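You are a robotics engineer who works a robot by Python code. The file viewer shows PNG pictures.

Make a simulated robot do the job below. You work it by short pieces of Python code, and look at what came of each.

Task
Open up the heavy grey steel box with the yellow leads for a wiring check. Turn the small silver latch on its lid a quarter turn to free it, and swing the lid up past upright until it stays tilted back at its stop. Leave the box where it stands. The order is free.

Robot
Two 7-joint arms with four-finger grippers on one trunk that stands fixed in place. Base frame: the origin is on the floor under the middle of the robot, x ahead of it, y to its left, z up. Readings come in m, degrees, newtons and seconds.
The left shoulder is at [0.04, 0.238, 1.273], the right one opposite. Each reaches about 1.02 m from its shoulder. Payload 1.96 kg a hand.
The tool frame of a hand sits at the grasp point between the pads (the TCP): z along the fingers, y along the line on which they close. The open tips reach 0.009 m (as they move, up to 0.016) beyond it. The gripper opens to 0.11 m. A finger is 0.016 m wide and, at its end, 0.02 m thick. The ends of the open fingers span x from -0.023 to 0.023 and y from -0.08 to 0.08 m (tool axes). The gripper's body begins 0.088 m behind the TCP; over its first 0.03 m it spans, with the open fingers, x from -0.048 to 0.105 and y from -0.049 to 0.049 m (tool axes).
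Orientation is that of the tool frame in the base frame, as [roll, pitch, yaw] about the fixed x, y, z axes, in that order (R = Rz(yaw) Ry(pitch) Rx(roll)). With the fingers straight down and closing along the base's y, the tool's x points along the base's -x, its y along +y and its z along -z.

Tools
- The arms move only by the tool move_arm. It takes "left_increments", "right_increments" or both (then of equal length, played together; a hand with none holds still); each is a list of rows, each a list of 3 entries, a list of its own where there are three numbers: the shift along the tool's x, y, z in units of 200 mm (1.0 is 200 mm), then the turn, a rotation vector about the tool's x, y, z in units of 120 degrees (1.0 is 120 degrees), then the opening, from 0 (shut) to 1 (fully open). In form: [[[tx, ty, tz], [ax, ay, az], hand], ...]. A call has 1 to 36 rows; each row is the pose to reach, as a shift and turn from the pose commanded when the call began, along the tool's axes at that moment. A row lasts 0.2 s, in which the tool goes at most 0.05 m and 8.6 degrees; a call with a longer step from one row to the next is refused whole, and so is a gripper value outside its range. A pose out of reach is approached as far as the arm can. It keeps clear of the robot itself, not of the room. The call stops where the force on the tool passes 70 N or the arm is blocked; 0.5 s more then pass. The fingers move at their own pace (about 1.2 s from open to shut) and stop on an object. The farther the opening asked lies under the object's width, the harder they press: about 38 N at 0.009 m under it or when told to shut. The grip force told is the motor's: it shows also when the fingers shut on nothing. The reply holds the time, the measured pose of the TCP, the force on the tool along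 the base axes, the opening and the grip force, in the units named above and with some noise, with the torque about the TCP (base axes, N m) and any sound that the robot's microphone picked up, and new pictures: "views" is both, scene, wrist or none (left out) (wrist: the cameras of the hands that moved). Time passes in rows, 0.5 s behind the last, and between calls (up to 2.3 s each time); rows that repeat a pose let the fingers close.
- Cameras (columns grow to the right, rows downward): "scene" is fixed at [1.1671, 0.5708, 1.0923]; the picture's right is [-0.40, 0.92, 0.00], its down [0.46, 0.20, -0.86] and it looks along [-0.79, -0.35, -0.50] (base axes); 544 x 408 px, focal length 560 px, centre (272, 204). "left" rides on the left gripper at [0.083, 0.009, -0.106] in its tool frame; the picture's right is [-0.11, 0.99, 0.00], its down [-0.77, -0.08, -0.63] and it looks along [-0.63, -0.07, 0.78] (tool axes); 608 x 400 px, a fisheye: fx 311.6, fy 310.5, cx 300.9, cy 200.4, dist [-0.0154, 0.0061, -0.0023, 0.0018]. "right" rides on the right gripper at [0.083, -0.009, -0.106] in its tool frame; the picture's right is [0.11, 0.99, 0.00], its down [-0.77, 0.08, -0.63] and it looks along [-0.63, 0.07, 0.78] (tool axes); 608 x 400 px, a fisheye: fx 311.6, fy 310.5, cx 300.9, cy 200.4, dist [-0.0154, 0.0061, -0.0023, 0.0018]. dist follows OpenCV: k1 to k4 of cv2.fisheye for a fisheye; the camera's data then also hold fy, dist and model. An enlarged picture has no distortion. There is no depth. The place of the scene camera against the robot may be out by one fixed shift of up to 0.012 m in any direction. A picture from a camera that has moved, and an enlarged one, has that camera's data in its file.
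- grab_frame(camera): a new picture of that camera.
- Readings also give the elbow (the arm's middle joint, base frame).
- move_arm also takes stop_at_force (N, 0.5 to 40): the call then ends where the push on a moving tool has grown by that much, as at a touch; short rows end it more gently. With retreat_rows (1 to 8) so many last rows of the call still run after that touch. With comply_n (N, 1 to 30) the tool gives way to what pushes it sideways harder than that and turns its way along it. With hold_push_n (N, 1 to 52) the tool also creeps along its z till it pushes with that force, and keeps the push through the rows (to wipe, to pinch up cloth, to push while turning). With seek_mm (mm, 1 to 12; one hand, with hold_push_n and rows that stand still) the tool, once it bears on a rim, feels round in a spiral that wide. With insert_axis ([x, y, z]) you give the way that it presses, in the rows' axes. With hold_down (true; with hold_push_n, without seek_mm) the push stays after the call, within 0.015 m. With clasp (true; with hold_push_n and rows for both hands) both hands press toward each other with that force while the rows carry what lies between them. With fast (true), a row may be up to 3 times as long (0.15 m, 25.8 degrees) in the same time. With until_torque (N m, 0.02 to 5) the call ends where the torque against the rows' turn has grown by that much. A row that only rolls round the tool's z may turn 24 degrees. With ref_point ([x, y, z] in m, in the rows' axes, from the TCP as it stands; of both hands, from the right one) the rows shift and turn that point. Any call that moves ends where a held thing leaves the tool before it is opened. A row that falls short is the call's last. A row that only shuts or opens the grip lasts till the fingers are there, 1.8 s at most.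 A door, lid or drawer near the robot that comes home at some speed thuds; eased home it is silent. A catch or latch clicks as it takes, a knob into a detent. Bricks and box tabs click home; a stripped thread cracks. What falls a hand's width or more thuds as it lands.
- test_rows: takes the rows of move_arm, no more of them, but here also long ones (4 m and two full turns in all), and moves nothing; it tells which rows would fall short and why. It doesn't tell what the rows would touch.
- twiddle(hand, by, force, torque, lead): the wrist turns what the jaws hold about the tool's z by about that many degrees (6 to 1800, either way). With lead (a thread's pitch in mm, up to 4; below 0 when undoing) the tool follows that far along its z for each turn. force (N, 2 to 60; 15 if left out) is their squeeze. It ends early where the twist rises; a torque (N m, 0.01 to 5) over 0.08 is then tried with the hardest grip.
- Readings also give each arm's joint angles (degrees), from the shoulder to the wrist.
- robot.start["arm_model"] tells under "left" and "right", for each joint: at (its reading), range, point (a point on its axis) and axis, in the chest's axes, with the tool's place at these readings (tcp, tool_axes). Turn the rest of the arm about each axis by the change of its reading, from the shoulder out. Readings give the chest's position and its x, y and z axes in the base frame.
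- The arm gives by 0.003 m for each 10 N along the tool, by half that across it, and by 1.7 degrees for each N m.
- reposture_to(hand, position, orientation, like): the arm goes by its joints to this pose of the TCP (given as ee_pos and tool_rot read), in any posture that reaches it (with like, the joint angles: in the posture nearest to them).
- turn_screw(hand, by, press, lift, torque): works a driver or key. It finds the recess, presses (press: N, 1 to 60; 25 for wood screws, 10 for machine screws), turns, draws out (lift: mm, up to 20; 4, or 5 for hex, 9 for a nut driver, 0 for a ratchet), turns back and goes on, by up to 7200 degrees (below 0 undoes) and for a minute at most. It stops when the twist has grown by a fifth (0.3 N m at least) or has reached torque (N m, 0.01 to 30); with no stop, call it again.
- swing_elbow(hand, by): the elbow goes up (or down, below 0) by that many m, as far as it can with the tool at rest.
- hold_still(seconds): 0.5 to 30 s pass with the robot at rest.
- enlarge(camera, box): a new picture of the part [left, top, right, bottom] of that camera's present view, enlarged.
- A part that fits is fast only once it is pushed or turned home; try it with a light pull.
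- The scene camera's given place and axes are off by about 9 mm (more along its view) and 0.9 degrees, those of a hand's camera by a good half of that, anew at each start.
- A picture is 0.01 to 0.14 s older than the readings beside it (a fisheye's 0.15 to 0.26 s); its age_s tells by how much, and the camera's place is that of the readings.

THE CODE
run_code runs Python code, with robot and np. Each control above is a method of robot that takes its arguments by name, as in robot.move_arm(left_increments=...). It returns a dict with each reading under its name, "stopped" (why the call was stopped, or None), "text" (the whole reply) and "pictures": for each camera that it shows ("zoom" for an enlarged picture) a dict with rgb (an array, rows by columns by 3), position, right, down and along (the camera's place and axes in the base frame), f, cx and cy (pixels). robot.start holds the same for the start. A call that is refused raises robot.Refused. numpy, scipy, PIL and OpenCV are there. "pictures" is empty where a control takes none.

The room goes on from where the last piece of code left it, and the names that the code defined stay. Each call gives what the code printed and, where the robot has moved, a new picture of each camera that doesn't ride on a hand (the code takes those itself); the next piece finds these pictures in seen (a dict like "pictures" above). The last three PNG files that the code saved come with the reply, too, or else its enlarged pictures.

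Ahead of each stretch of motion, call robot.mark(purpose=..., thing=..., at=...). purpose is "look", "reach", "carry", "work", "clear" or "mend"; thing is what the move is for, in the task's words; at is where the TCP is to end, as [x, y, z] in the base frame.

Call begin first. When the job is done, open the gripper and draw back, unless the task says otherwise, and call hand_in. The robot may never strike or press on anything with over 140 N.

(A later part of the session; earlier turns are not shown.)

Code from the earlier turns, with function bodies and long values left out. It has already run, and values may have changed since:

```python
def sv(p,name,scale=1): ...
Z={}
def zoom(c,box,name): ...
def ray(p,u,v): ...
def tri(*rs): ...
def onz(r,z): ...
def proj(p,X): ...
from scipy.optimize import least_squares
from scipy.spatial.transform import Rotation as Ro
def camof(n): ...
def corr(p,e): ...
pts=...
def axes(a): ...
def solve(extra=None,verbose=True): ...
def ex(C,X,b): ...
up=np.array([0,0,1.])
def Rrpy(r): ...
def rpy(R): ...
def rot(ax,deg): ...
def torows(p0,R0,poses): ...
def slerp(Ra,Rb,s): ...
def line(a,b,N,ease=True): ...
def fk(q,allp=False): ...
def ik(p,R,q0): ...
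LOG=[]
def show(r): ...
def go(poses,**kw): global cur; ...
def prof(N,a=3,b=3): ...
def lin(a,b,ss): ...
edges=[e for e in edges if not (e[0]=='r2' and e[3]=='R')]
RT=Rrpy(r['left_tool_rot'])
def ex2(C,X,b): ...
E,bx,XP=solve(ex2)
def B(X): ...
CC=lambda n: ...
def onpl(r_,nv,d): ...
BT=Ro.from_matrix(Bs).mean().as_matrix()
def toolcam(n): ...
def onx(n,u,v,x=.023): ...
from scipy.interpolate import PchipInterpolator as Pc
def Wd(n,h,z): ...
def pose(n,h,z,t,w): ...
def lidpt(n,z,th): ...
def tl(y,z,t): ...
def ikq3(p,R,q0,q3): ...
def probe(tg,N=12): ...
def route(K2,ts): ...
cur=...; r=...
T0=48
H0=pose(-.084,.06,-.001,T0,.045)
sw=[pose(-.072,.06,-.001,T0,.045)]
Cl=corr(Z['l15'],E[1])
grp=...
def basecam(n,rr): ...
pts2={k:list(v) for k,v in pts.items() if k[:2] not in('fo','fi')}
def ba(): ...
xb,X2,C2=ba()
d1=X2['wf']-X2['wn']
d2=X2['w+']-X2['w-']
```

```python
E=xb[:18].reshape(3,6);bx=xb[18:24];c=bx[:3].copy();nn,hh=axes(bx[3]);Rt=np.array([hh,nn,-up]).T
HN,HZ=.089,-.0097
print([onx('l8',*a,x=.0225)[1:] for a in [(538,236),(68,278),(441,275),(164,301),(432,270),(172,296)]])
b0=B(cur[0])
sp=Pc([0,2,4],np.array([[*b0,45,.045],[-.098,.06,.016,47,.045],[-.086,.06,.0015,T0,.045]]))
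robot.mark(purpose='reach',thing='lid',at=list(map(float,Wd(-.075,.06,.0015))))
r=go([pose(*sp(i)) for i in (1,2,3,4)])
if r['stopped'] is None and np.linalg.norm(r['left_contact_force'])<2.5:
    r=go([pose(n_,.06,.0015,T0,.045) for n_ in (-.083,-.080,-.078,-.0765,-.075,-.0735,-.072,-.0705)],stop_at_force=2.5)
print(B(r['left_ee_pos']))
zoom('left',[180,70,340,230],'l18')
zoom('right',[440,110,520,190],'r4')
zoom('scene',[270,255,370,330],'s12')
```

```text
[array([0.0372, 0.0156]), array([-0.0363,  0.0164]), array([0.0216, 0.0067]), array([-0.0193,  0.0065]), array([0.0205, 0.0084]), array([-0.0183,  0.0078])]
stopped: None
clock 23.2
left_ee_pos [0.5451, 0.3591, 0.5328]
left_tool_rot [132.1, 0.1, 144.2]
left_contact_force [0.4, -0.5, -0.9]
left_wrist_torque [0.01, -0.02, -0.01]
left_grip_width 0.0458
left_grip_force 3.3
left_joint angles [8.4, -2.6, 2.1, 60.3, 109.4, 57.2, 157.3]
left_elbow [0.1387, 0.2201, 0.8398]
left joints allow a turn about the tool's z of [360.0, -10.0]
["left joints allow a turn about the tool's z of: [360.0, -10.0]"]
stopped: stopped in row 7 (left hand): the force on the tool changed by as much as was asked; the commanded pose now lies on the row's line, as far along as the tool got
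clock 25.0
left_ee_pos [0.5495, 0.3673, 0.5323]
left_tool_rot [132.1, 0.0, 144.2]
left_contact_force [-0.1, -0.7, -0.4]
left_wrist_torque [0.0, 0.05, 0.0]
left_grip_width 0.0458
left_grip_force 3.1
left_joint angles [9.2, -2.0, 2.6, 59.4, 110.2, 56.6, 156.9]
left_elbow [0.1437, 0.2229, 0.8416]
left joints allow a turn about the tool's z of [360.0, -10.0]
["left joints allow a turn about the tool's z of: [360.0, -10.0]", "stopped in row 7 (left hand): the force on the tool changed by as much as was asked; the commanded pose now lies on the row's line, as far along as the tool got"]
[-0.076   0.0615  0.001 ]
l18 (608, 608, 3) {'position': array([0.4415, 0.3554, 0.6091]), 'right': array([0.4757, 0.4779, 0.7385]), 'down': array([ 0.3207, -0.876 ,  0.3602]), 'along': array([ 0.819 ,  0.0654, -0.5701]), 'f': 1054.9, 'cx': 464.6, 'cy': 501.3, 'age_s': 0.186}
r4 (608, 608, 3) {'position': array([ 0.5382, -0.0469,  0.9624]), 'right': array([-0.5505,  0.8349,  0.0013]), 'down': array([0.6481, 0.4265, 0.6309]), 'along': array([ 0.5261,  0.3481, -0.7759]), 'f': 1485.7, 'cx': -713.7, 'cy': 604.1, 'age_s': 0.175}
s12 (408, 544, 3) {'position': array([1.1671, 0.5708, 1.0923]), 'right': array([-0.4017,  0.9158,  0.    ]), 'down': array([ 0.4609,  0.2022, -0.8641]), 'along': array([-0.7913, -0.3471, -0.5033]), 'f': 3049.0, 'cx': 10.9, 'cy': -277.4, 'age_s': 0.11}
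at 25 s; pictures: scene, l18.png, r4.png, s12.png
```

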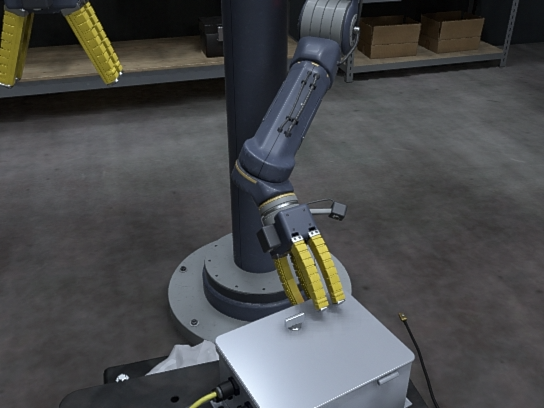

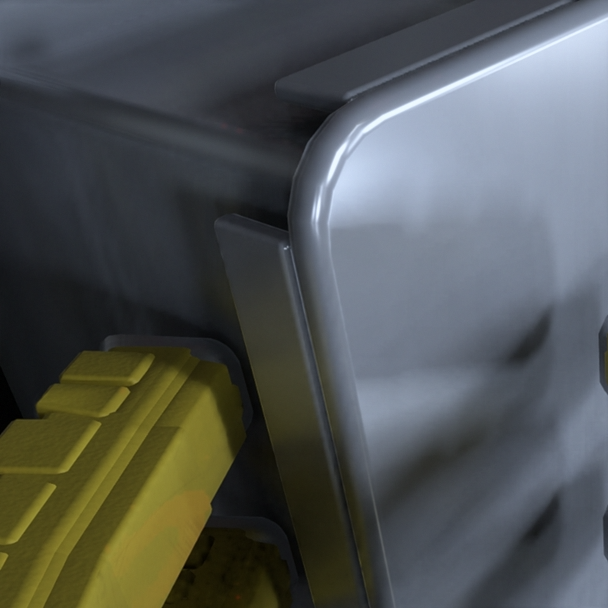

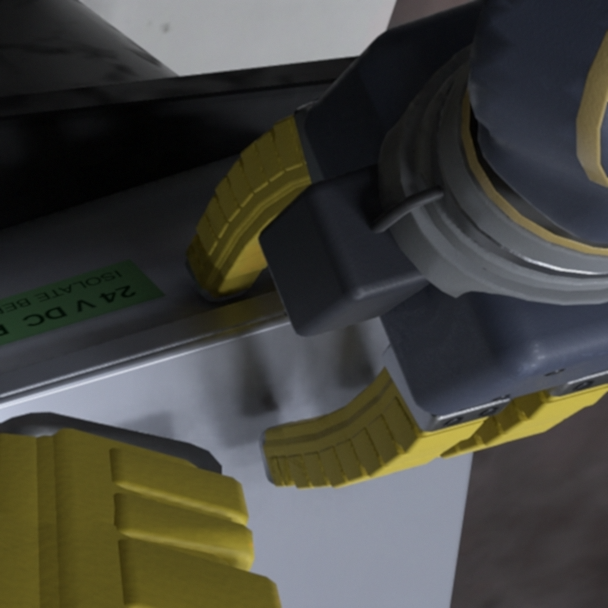

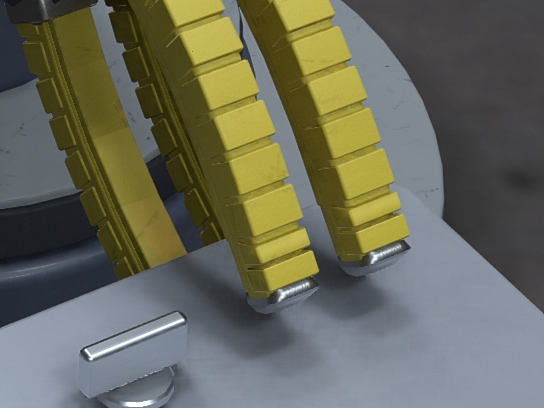

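```python
cur=pose(-.0755,.0605,.0015,T0,.045)
ps=[pose(-.0755+dn,.0605,.0015+dz,T0,.045) for dn,dz in [(.0003,.004),(.0004,.012),(.0006,.020),(.0022,.028),(.008,.040),(.015,.053),(.022,.066)]]
robot.mark(purpose='work',thing='lid',at=list(map(float,ps[-1][0])))
r=go(ps,stop_at_force=12)
print(B(r['left_ee_pos']))
Z['L3']=robot.grab_frame(camera='left')['pictures']['left'];sv(Z['L3'],'L3.png',2)
zoom('right',[380,110,530,260],'r5')
```

```text
stopped: None
clock 28.2
left_ee_pos [0.5638, 0.3832, 0.5983]
left_tool_rot [132.1, 0.0, 144.2]
left_contact_force [-2.0, -2.0, -2.2]
left_wrist_torque [-0.01, -0.01, -0.03]
left_grip_width 0.0462
left_grip_force 5.0
left_joint angles [7.6, -2.2, 5.0, 73.3, 115.7, 63.9, 140.7]
left_elbow [0.1297, 0.2256, 0.8389]
left joints allow a turn about the tool's z of [360.0, -30.0]
["left joints allow a turn about the tool's z of: [360.0, -30.0]"]
[-0.0548  0.0592  0.067 ]
r5 (608, 608, 3) {'position': array([ 0.5382, -0.0469,  0.9624]), 'right': array([-0.5506,  0.8349,  0.0014]), 'down': array([0.6481, 0.4265, 0.6309]), 'along': array([ 0.5261,  0.3482, -0.7759]), 'f': 879.7, 'cx': -228.9, 'cy': 362.8, 'age_s': 0.185}
at 28 s; pictures: scene, L3.png, r5.png
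```

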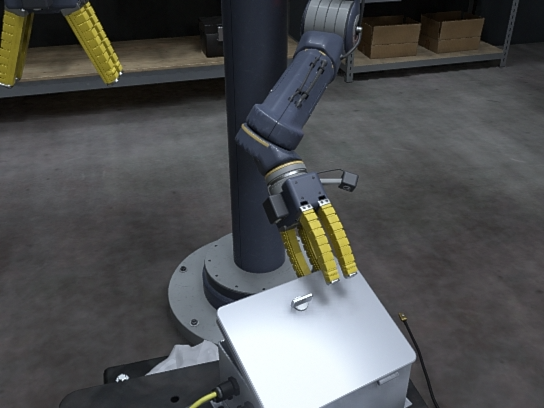

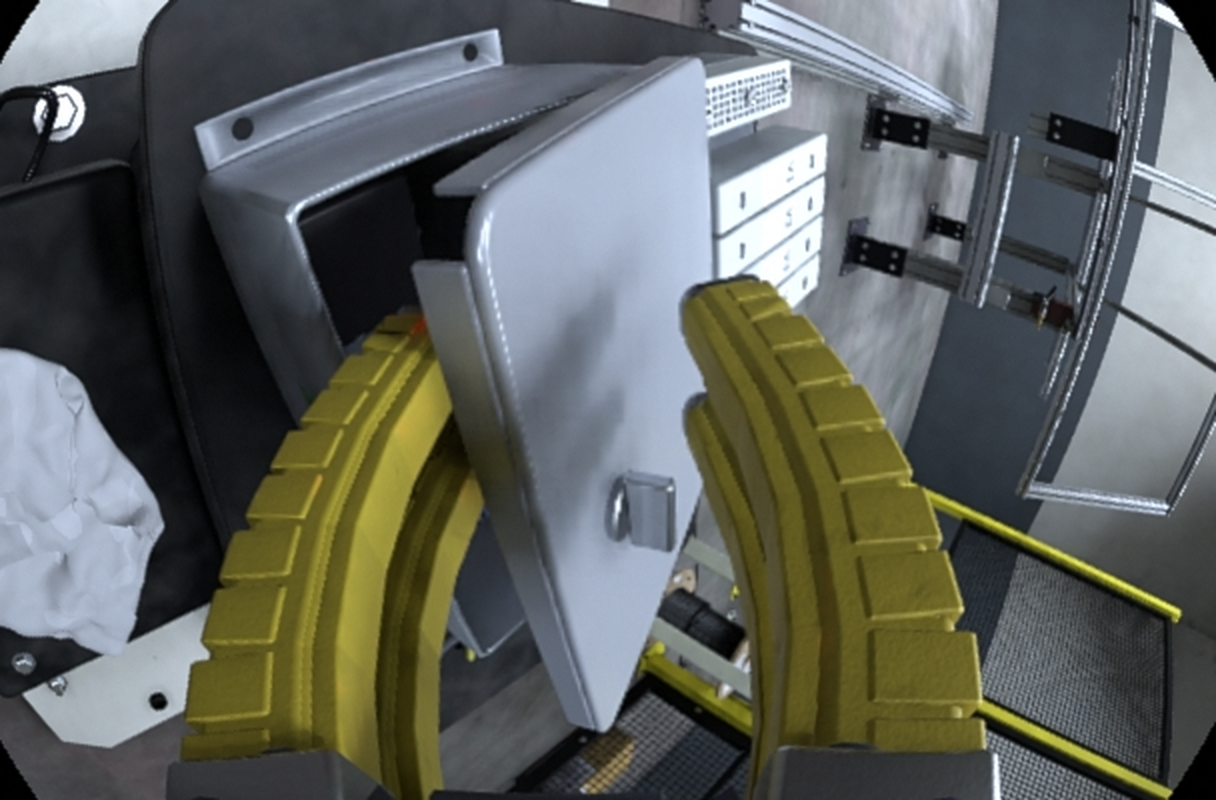

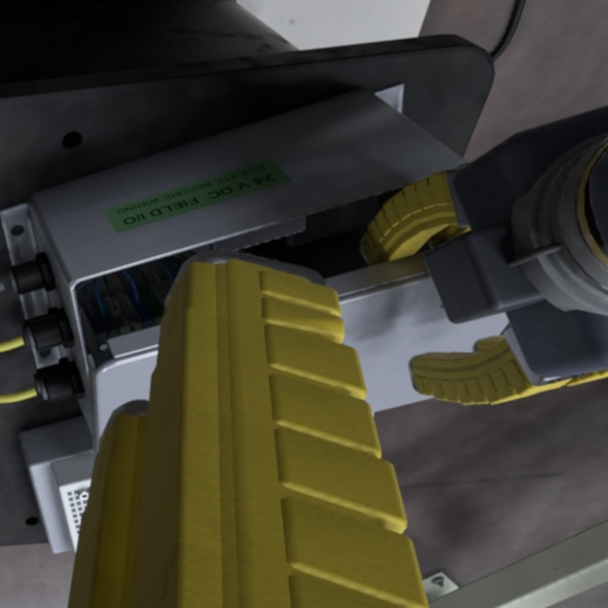

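```python
def swing(th):
    t=np.interp(th,[20,40,60,80,105,120],[48,42,33,24,16,17])
    w=np.interp(th,[20,40,60,78],[.045,.034,.022,.014])
    al=np.interp(w,[.004,.02,.045],[26,20,10]);zt=np.interp(w,[.004,.02,.045],[.002,.005,.0085])
    ins=np.interp(th,[20,40,60,90],[.0155,.024,.028,.030])
    be=90-t-al-th
    ze=min(-.016-ins*np.tan(np.radians(be)),-.005)
    n_,z_=lidpt(-.0875+ins,ze,th)-tl(-w/2,zt,t)
    return pose(n_,.0605,z_,t,w)
print(B(cur[0]),B(swing(20)[0]))
ths=[23,28,34,41,48,55,62,69,76,82,87,90]
ps=[swing(a) for a in ths]
t=robot.test_rows(left_increments=torows(cur[0],cur[1],ps+[swing(a) for a in range(93,121,3)]))['text'];print(t)
robot.mark(purpose='work',thing='lid',at=list(map(float,ps[-1][0])))
r=go(ps)
print(B(r['left_ee_pos']),B(cur[0]))
Z['L4']=robot.grab_frame(camera='left')['pictures']['left'];sv(Z['L4'],'L4.png',2)
zoom('scene',[240,210,500,405],'s13')
```

```text
[-0.0535  0.0605  0.0675] [-0.0568  0.0605  0.0588]
every row is in reach
stopped: None
clock 31.0
left_ee_pos [0.6539, 0.506, 0.6748]
left_tool_rot [159.2, -0.1, 144.2]
left_contact_force [0.2, 0.9, -0.1]
left_wrist_torque [0.02, -0.02, 0.03]
left_grip_width 0.0148
left_grip_force 4.6
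left_joint angles [29.2, 11.7, 13.7, 60.4, 144.2, 89.3, 101.9]
left_elbow [0.2772, 0.334, 0.9109]
left joints allow a turn about the tool's z of [290.0, -90.0]
["left joints allow a turn about the tool's z of: [290.0, -90.0]"]
[0.0975 0.0583 0.1435] [0.0989 0.0605 0.1429]
s13 (408, 544, 3) {'position': array([1.1671, 0.5708, 1.0923]), 'right': array([-0.4017,  0.9158,  0.    ]), 'down': array([ 0.4609,  0.2022, -0.8641]), 'along': array([-0.7913, -0.3471, -0.5033]), 'f': 1172.7, 'cx': 67.0, 'cy': -12.6, 'age_s': 0.092}
at 31 s; pictures: scene, L4.png, s13.png
```

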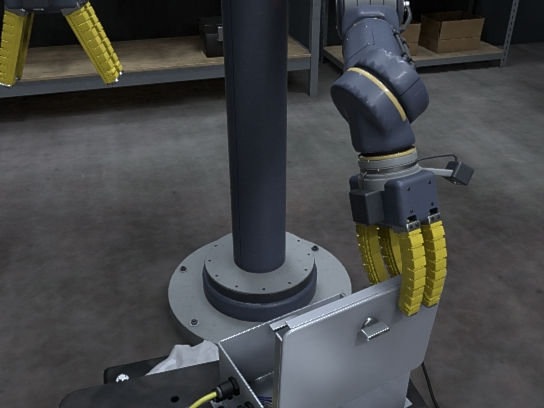

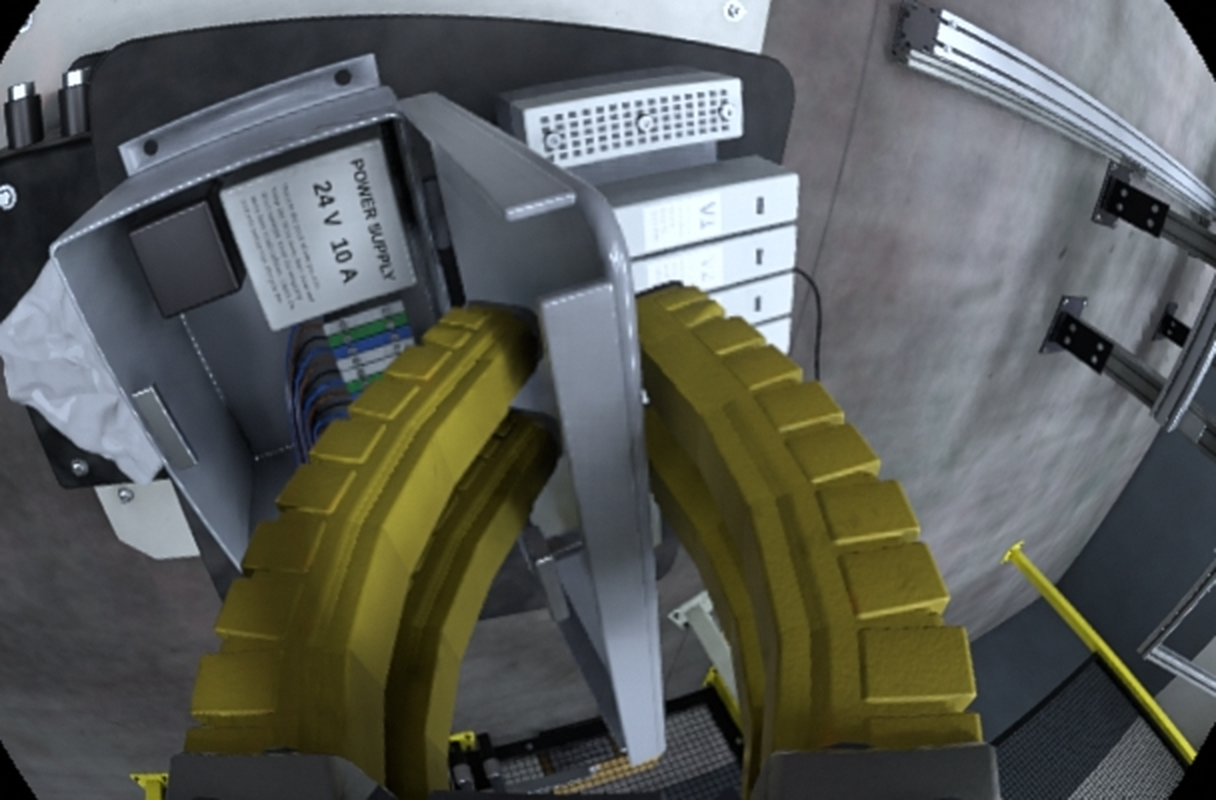

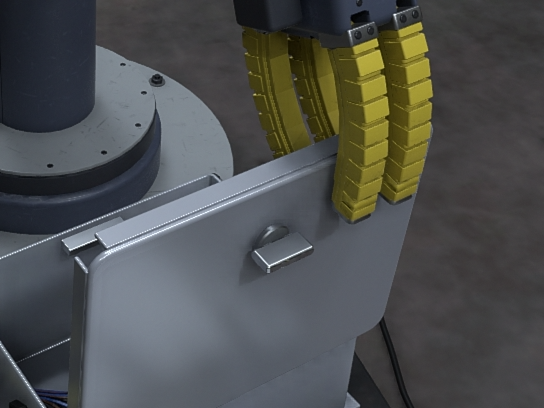

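```python
ps=[swing(a) for a in range(92,121,2)]
robot.mark(purpose='work',thing='lid',at=list(map(float,swing(110)[0])))
r=go(ps,stop_at_force=3.5)
b_=B(r['left_ee_pos']);print(b_)
thn=min(np.arange(90,125,.25),key=lambda a:np.linalg.norm(swing(a)[0]-r['left_ee_pos']));print(thn)
Z['L5']=robot.grab_frame(camera='left')['pictures']['left'];sv(Z['L5'],'L5.png',2)
zoom('scene',[240,210,500,405],'s14')
```

```text
stopped: stopped in row 13 (left hand): the force on the tool changed by as much as was asked; the commanded pose now lies on the row's line, as far along as the tool got
clock 34.2
left_ee_pos [0.6835, 0.5489, 0.6611]
left_tool_rot [165.1, 0.0, 144.3]
left_contact_force [-1.1, -2.0, 0.0]
left_wrist_torque [-0.37, 0.23, -0.02]
left_grip_width 0.0173
left_grip_force 12.0
left_joint angles [42.3, 14.3, 23.8, 35.2, 144.2, 78.1, 98.7]
left_elbow [0.3484, 0.3597, 0.9785]
left joints allow a turn about the tool's z of [280.0, -80.0]
["left joints allow a turn about the tool's z of: [280.0, -80.0]", "stopped in row 13 (left hand): the force on the tool changed by as much as was asked; the commanded pose now lies on the row's line, as far along as the tool got"]
[0.1497 0.0595 0.1298]
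110.5
s14 (408, 544, 3) {'position': array([1.1671, 0.5708, 1.0923]), 'right': array([-0.4017,  0.9158,  0.    ]), 'down': array([ 0.4609,  0.2022, -0.8641]), 'along': array([-0.7913, -0.3471, -0.5033]), 'f': 1172.7, 'cx': 67.0, 'cy': -12.6, 'age_s': 0.091}
at 34 s; pictures: scene, L5.png, s14.png
```

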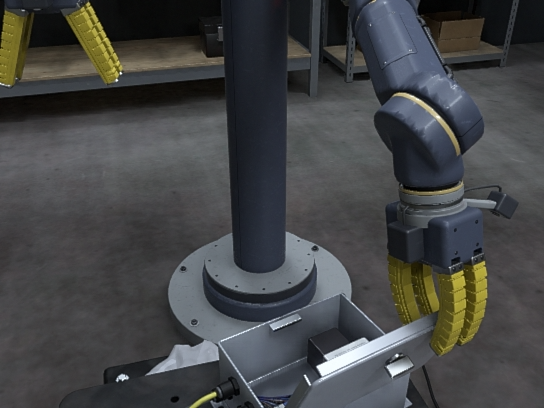

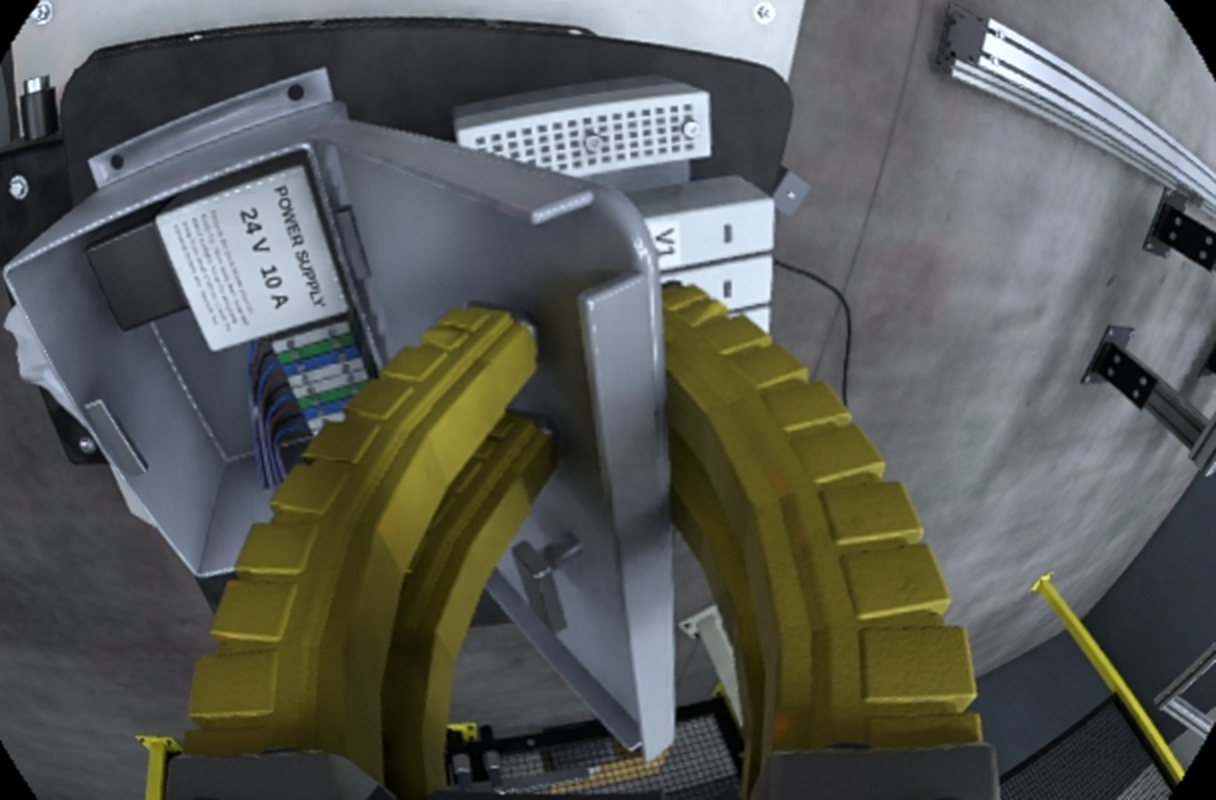

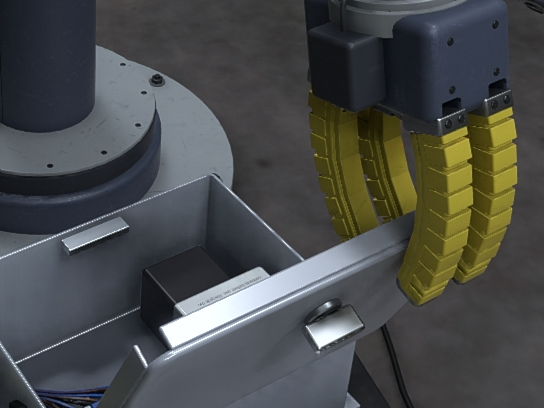

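```python
def lidangle(n,u,v,a=(-.0875,-.1016,-.016)):
    C_=corr(Z[n],E[camof(n)]);best=[]
    for th in np.arange(60,140,.1):
        q=lidpt(a[0],a[2],th);best.append((np.linalg.norm(proj(C_,Wd(q[0],a[1],q[1]))-[u,v]),th))
    return min(best)
print(lidangle('s13',97,235),lidangle('s14',160,328))
robot.mark(purpose='clear',thing='lid',at=list(map(float,cur[0])))
r=go([(cur[0],cur[1],w/.11) for w in (.022,.029,.037,.046,.055,.064)])
Z['L6']=robot.grab_frame(camera='left')['pictures']['left'];sv(Z['L6'],'L6.png',2)
zoom('scene',[240,210,500,405],'s15')
```

```text
(np.float64(1.5622751316157792), np.float64(93.40000000000047)) (np.float64(0.3984999156242083), np.float64(112.40000000000074))
stopped: None
clock 37.0
left_ee_pos [0.6835, 0.5511, 0.6619]
left_tool_rot [163.6, 0.0, 144.3]
left_contact_force [-0.4, 1.0, 0.2]
left_mean force [-0.06, 0.36, -0.19]
left_wrist_torque [0.01, -0.02, -0.02]
left_grip_width 0.0644
left_grip_force 2.7
left_joint angles [41.3, 13.8, 23.7, 37.2, 143.7, 77.6, 99.3]
left_elbow [0.3448, 0.354, 0.9704]
left joints allow a turn about the tool's z of [280.0, -80.0]
["left joints allow a turn about the tool's z of: [280.0, -80.0]"]
s15 (408, 544, 3) {'position': array([1.1671, 0.5708, 1.0923]), 'right': array([-0.4017,  0.9158,  0.    ]), 'down': array([ 0.4609,  0.2022, -0.8641]), 'along': array([-0.7913, -0.3471, -0.5033]), 'f': 1172.7, 'cx': 67.0, 'cy': -12.6, 'age_s': 0.103}
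at 37 s; pictures: scene, L6.png, s15.png
```

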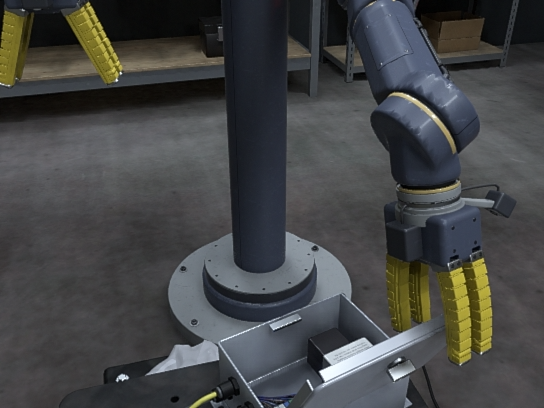

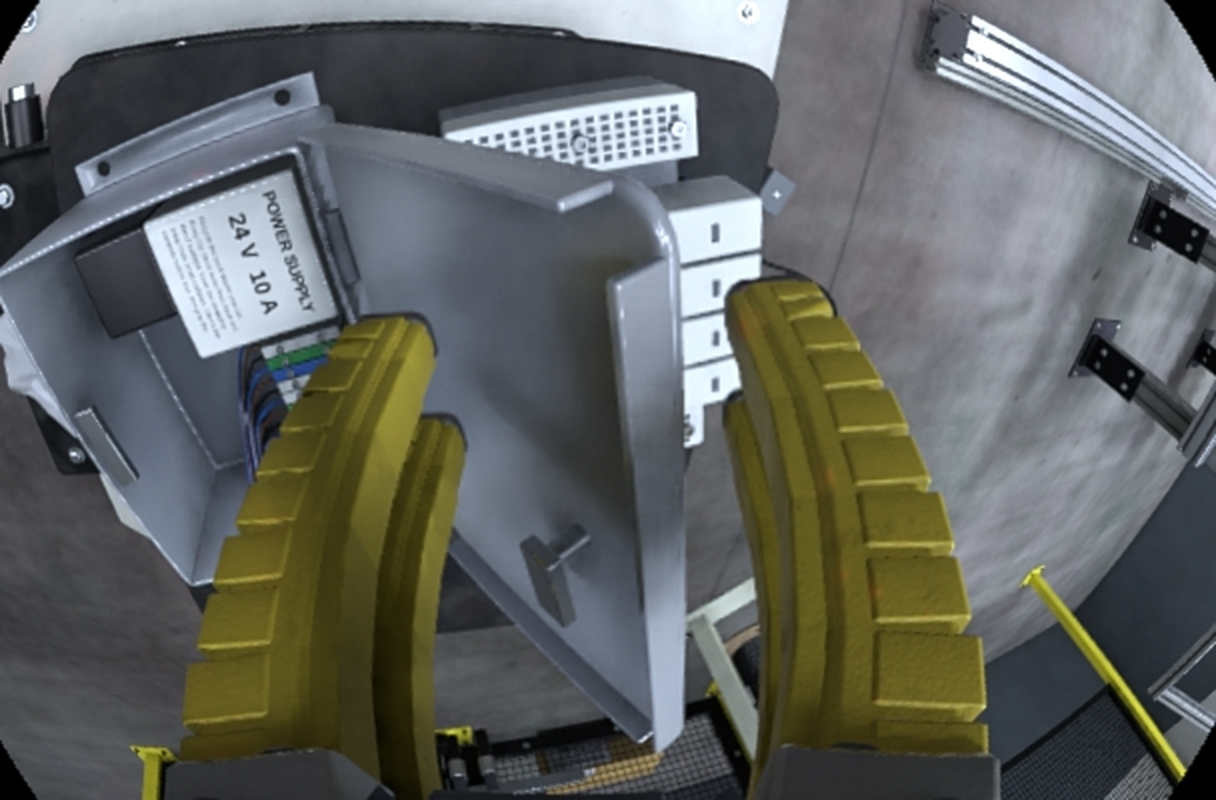

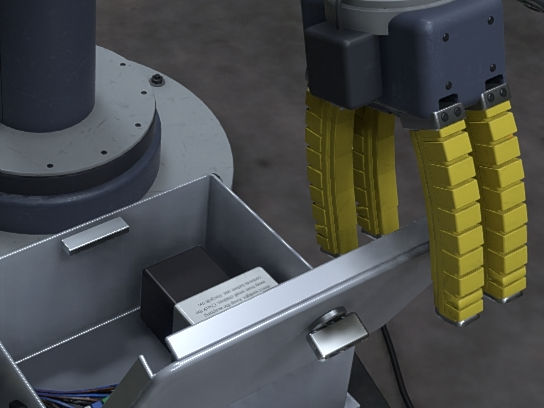

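```python
print(lidangle('s15',165,338))
end=(cur[0]-cur[1][:,2]*.14,cur[1],1.0)
ps=lin(cur,end,prof(7,2,2))
t=robot.test_rows(left_increments=torows(cur[0],cur[1],ps))['text'];print(t)
if 'every row' in t:
    robot.mark(purpose='clear',thing='lid',at=list(map(float,end[0])))
    r=go(ps)
Z['L7']=robot.grab_frame(camera='left')['pictures']['left'];sv(Z['L7'],'L7.png',2)
zoom('scene',[240,210,500,405],'s16')
zoom('right',[340,90,540,280],'r6')
print(np.abs(Z['s16']['rgb'][300:400,120:380].astype(float)-Z['s15']['rgb'][300:400,120:380]).mean())
```

```text
(np.float64(0.38533085835513514), np.float64(114.00000000000077))
every row is in reach
stopped: None
clock 38.9
left_ee_pos [0.6607, 0.5173, 0.7957]
left_tool_rot [163.3, -0.1, 144.2]
left_contact_force [0.1, 0.3, -0.8]
left_wrist_torque [0.0, 0.01, 0.0]
left_grip_width 0.1095
left_grip_force 0.0
left_joint angles [34.0, 13.9, 15.0, 72.1, 134.5, 116.2, 84.2]
left_elbow [0.3043, 0.3532, 0.9342]
left joints allow a turn about the tool's z of [280.0, -100.0]
["left joints allow a turn about the tool's z of: [280.0, -100.0]"]
s16 (408, 544, 3) {'position': array([1.1671, 0.5708, 1.0923]), 'right': array([-0.4017,  0.9158,  0.    ]), 'down': array([ 0.4609,  0.2022, -0.8641]), 'along': array([-0.7913, -0.3471, -0.5033]), 'f': 1172.7, 'cx': 67.0, 'cy': -12.6, 'age_s': 0.074}
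r6 (608, 608, 3) {'position': array([ 0.5383, -0.0469,  0.9623]), 'right': array([-0.5505,  0.8349,  0.0014]), 'down': array([0.6483, 0.4265, 0.6307]), 'along': array([ 0.526 ,  0.3481, -0.776 ]), 'f': 666.5, 'cx': -84.4, 'cy': 352.1, 'age_s': 0.172}
5.890923076923077
at 39 s; pictures: scene, L7.png, s16.png, r6.png
```

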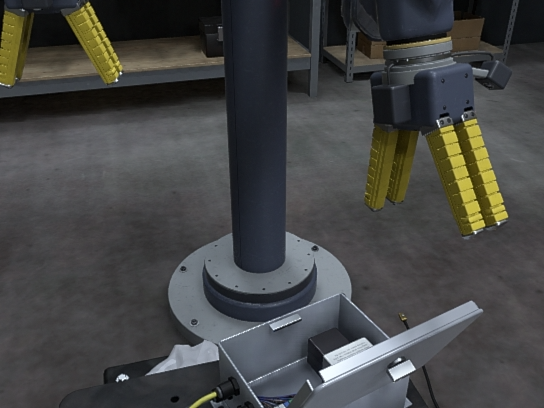

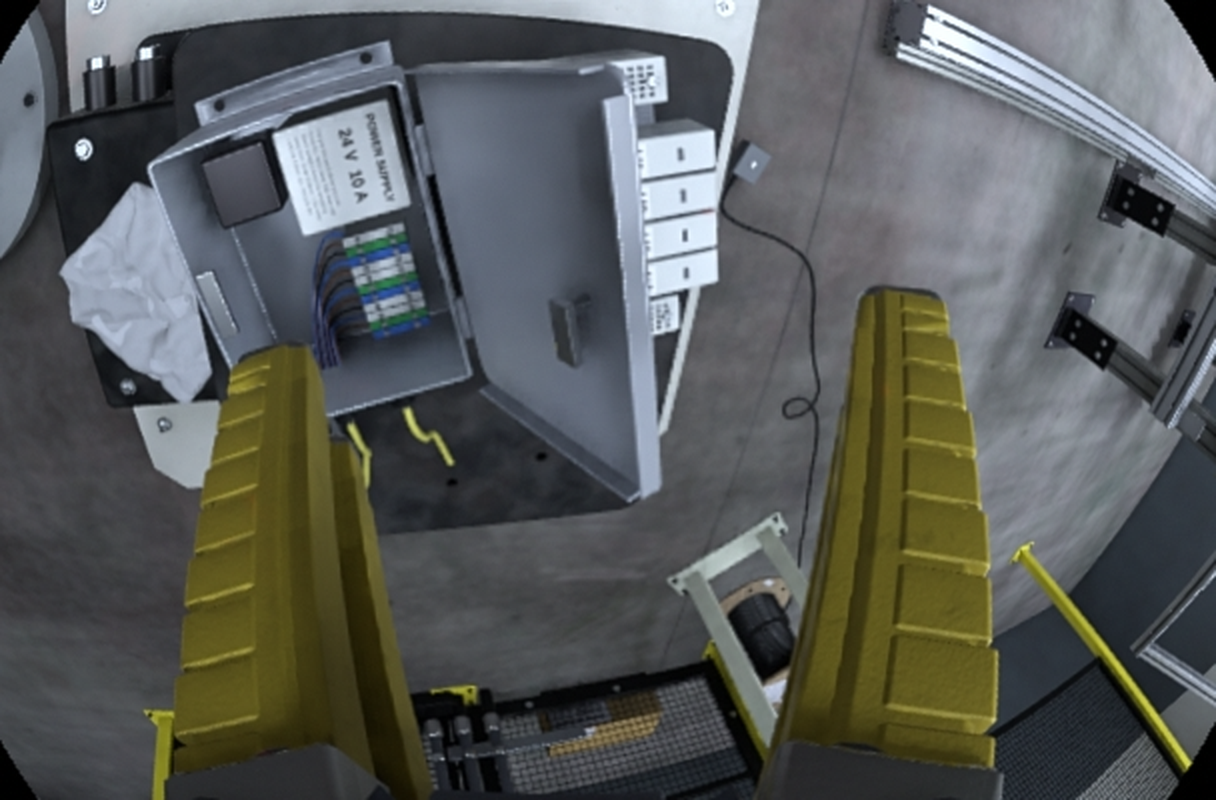

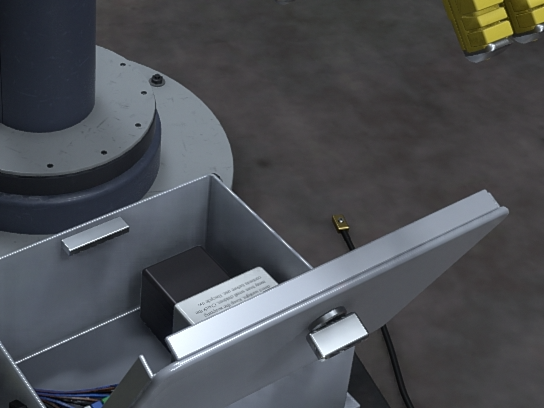

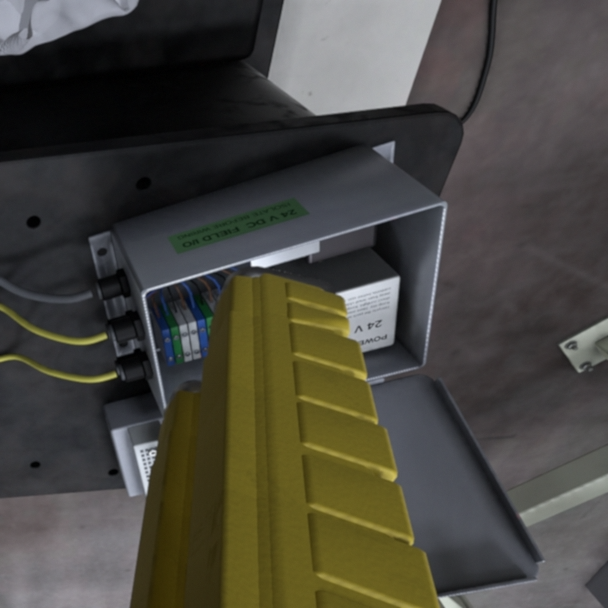

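Request:
hand_in()

```text
Handed in.
```

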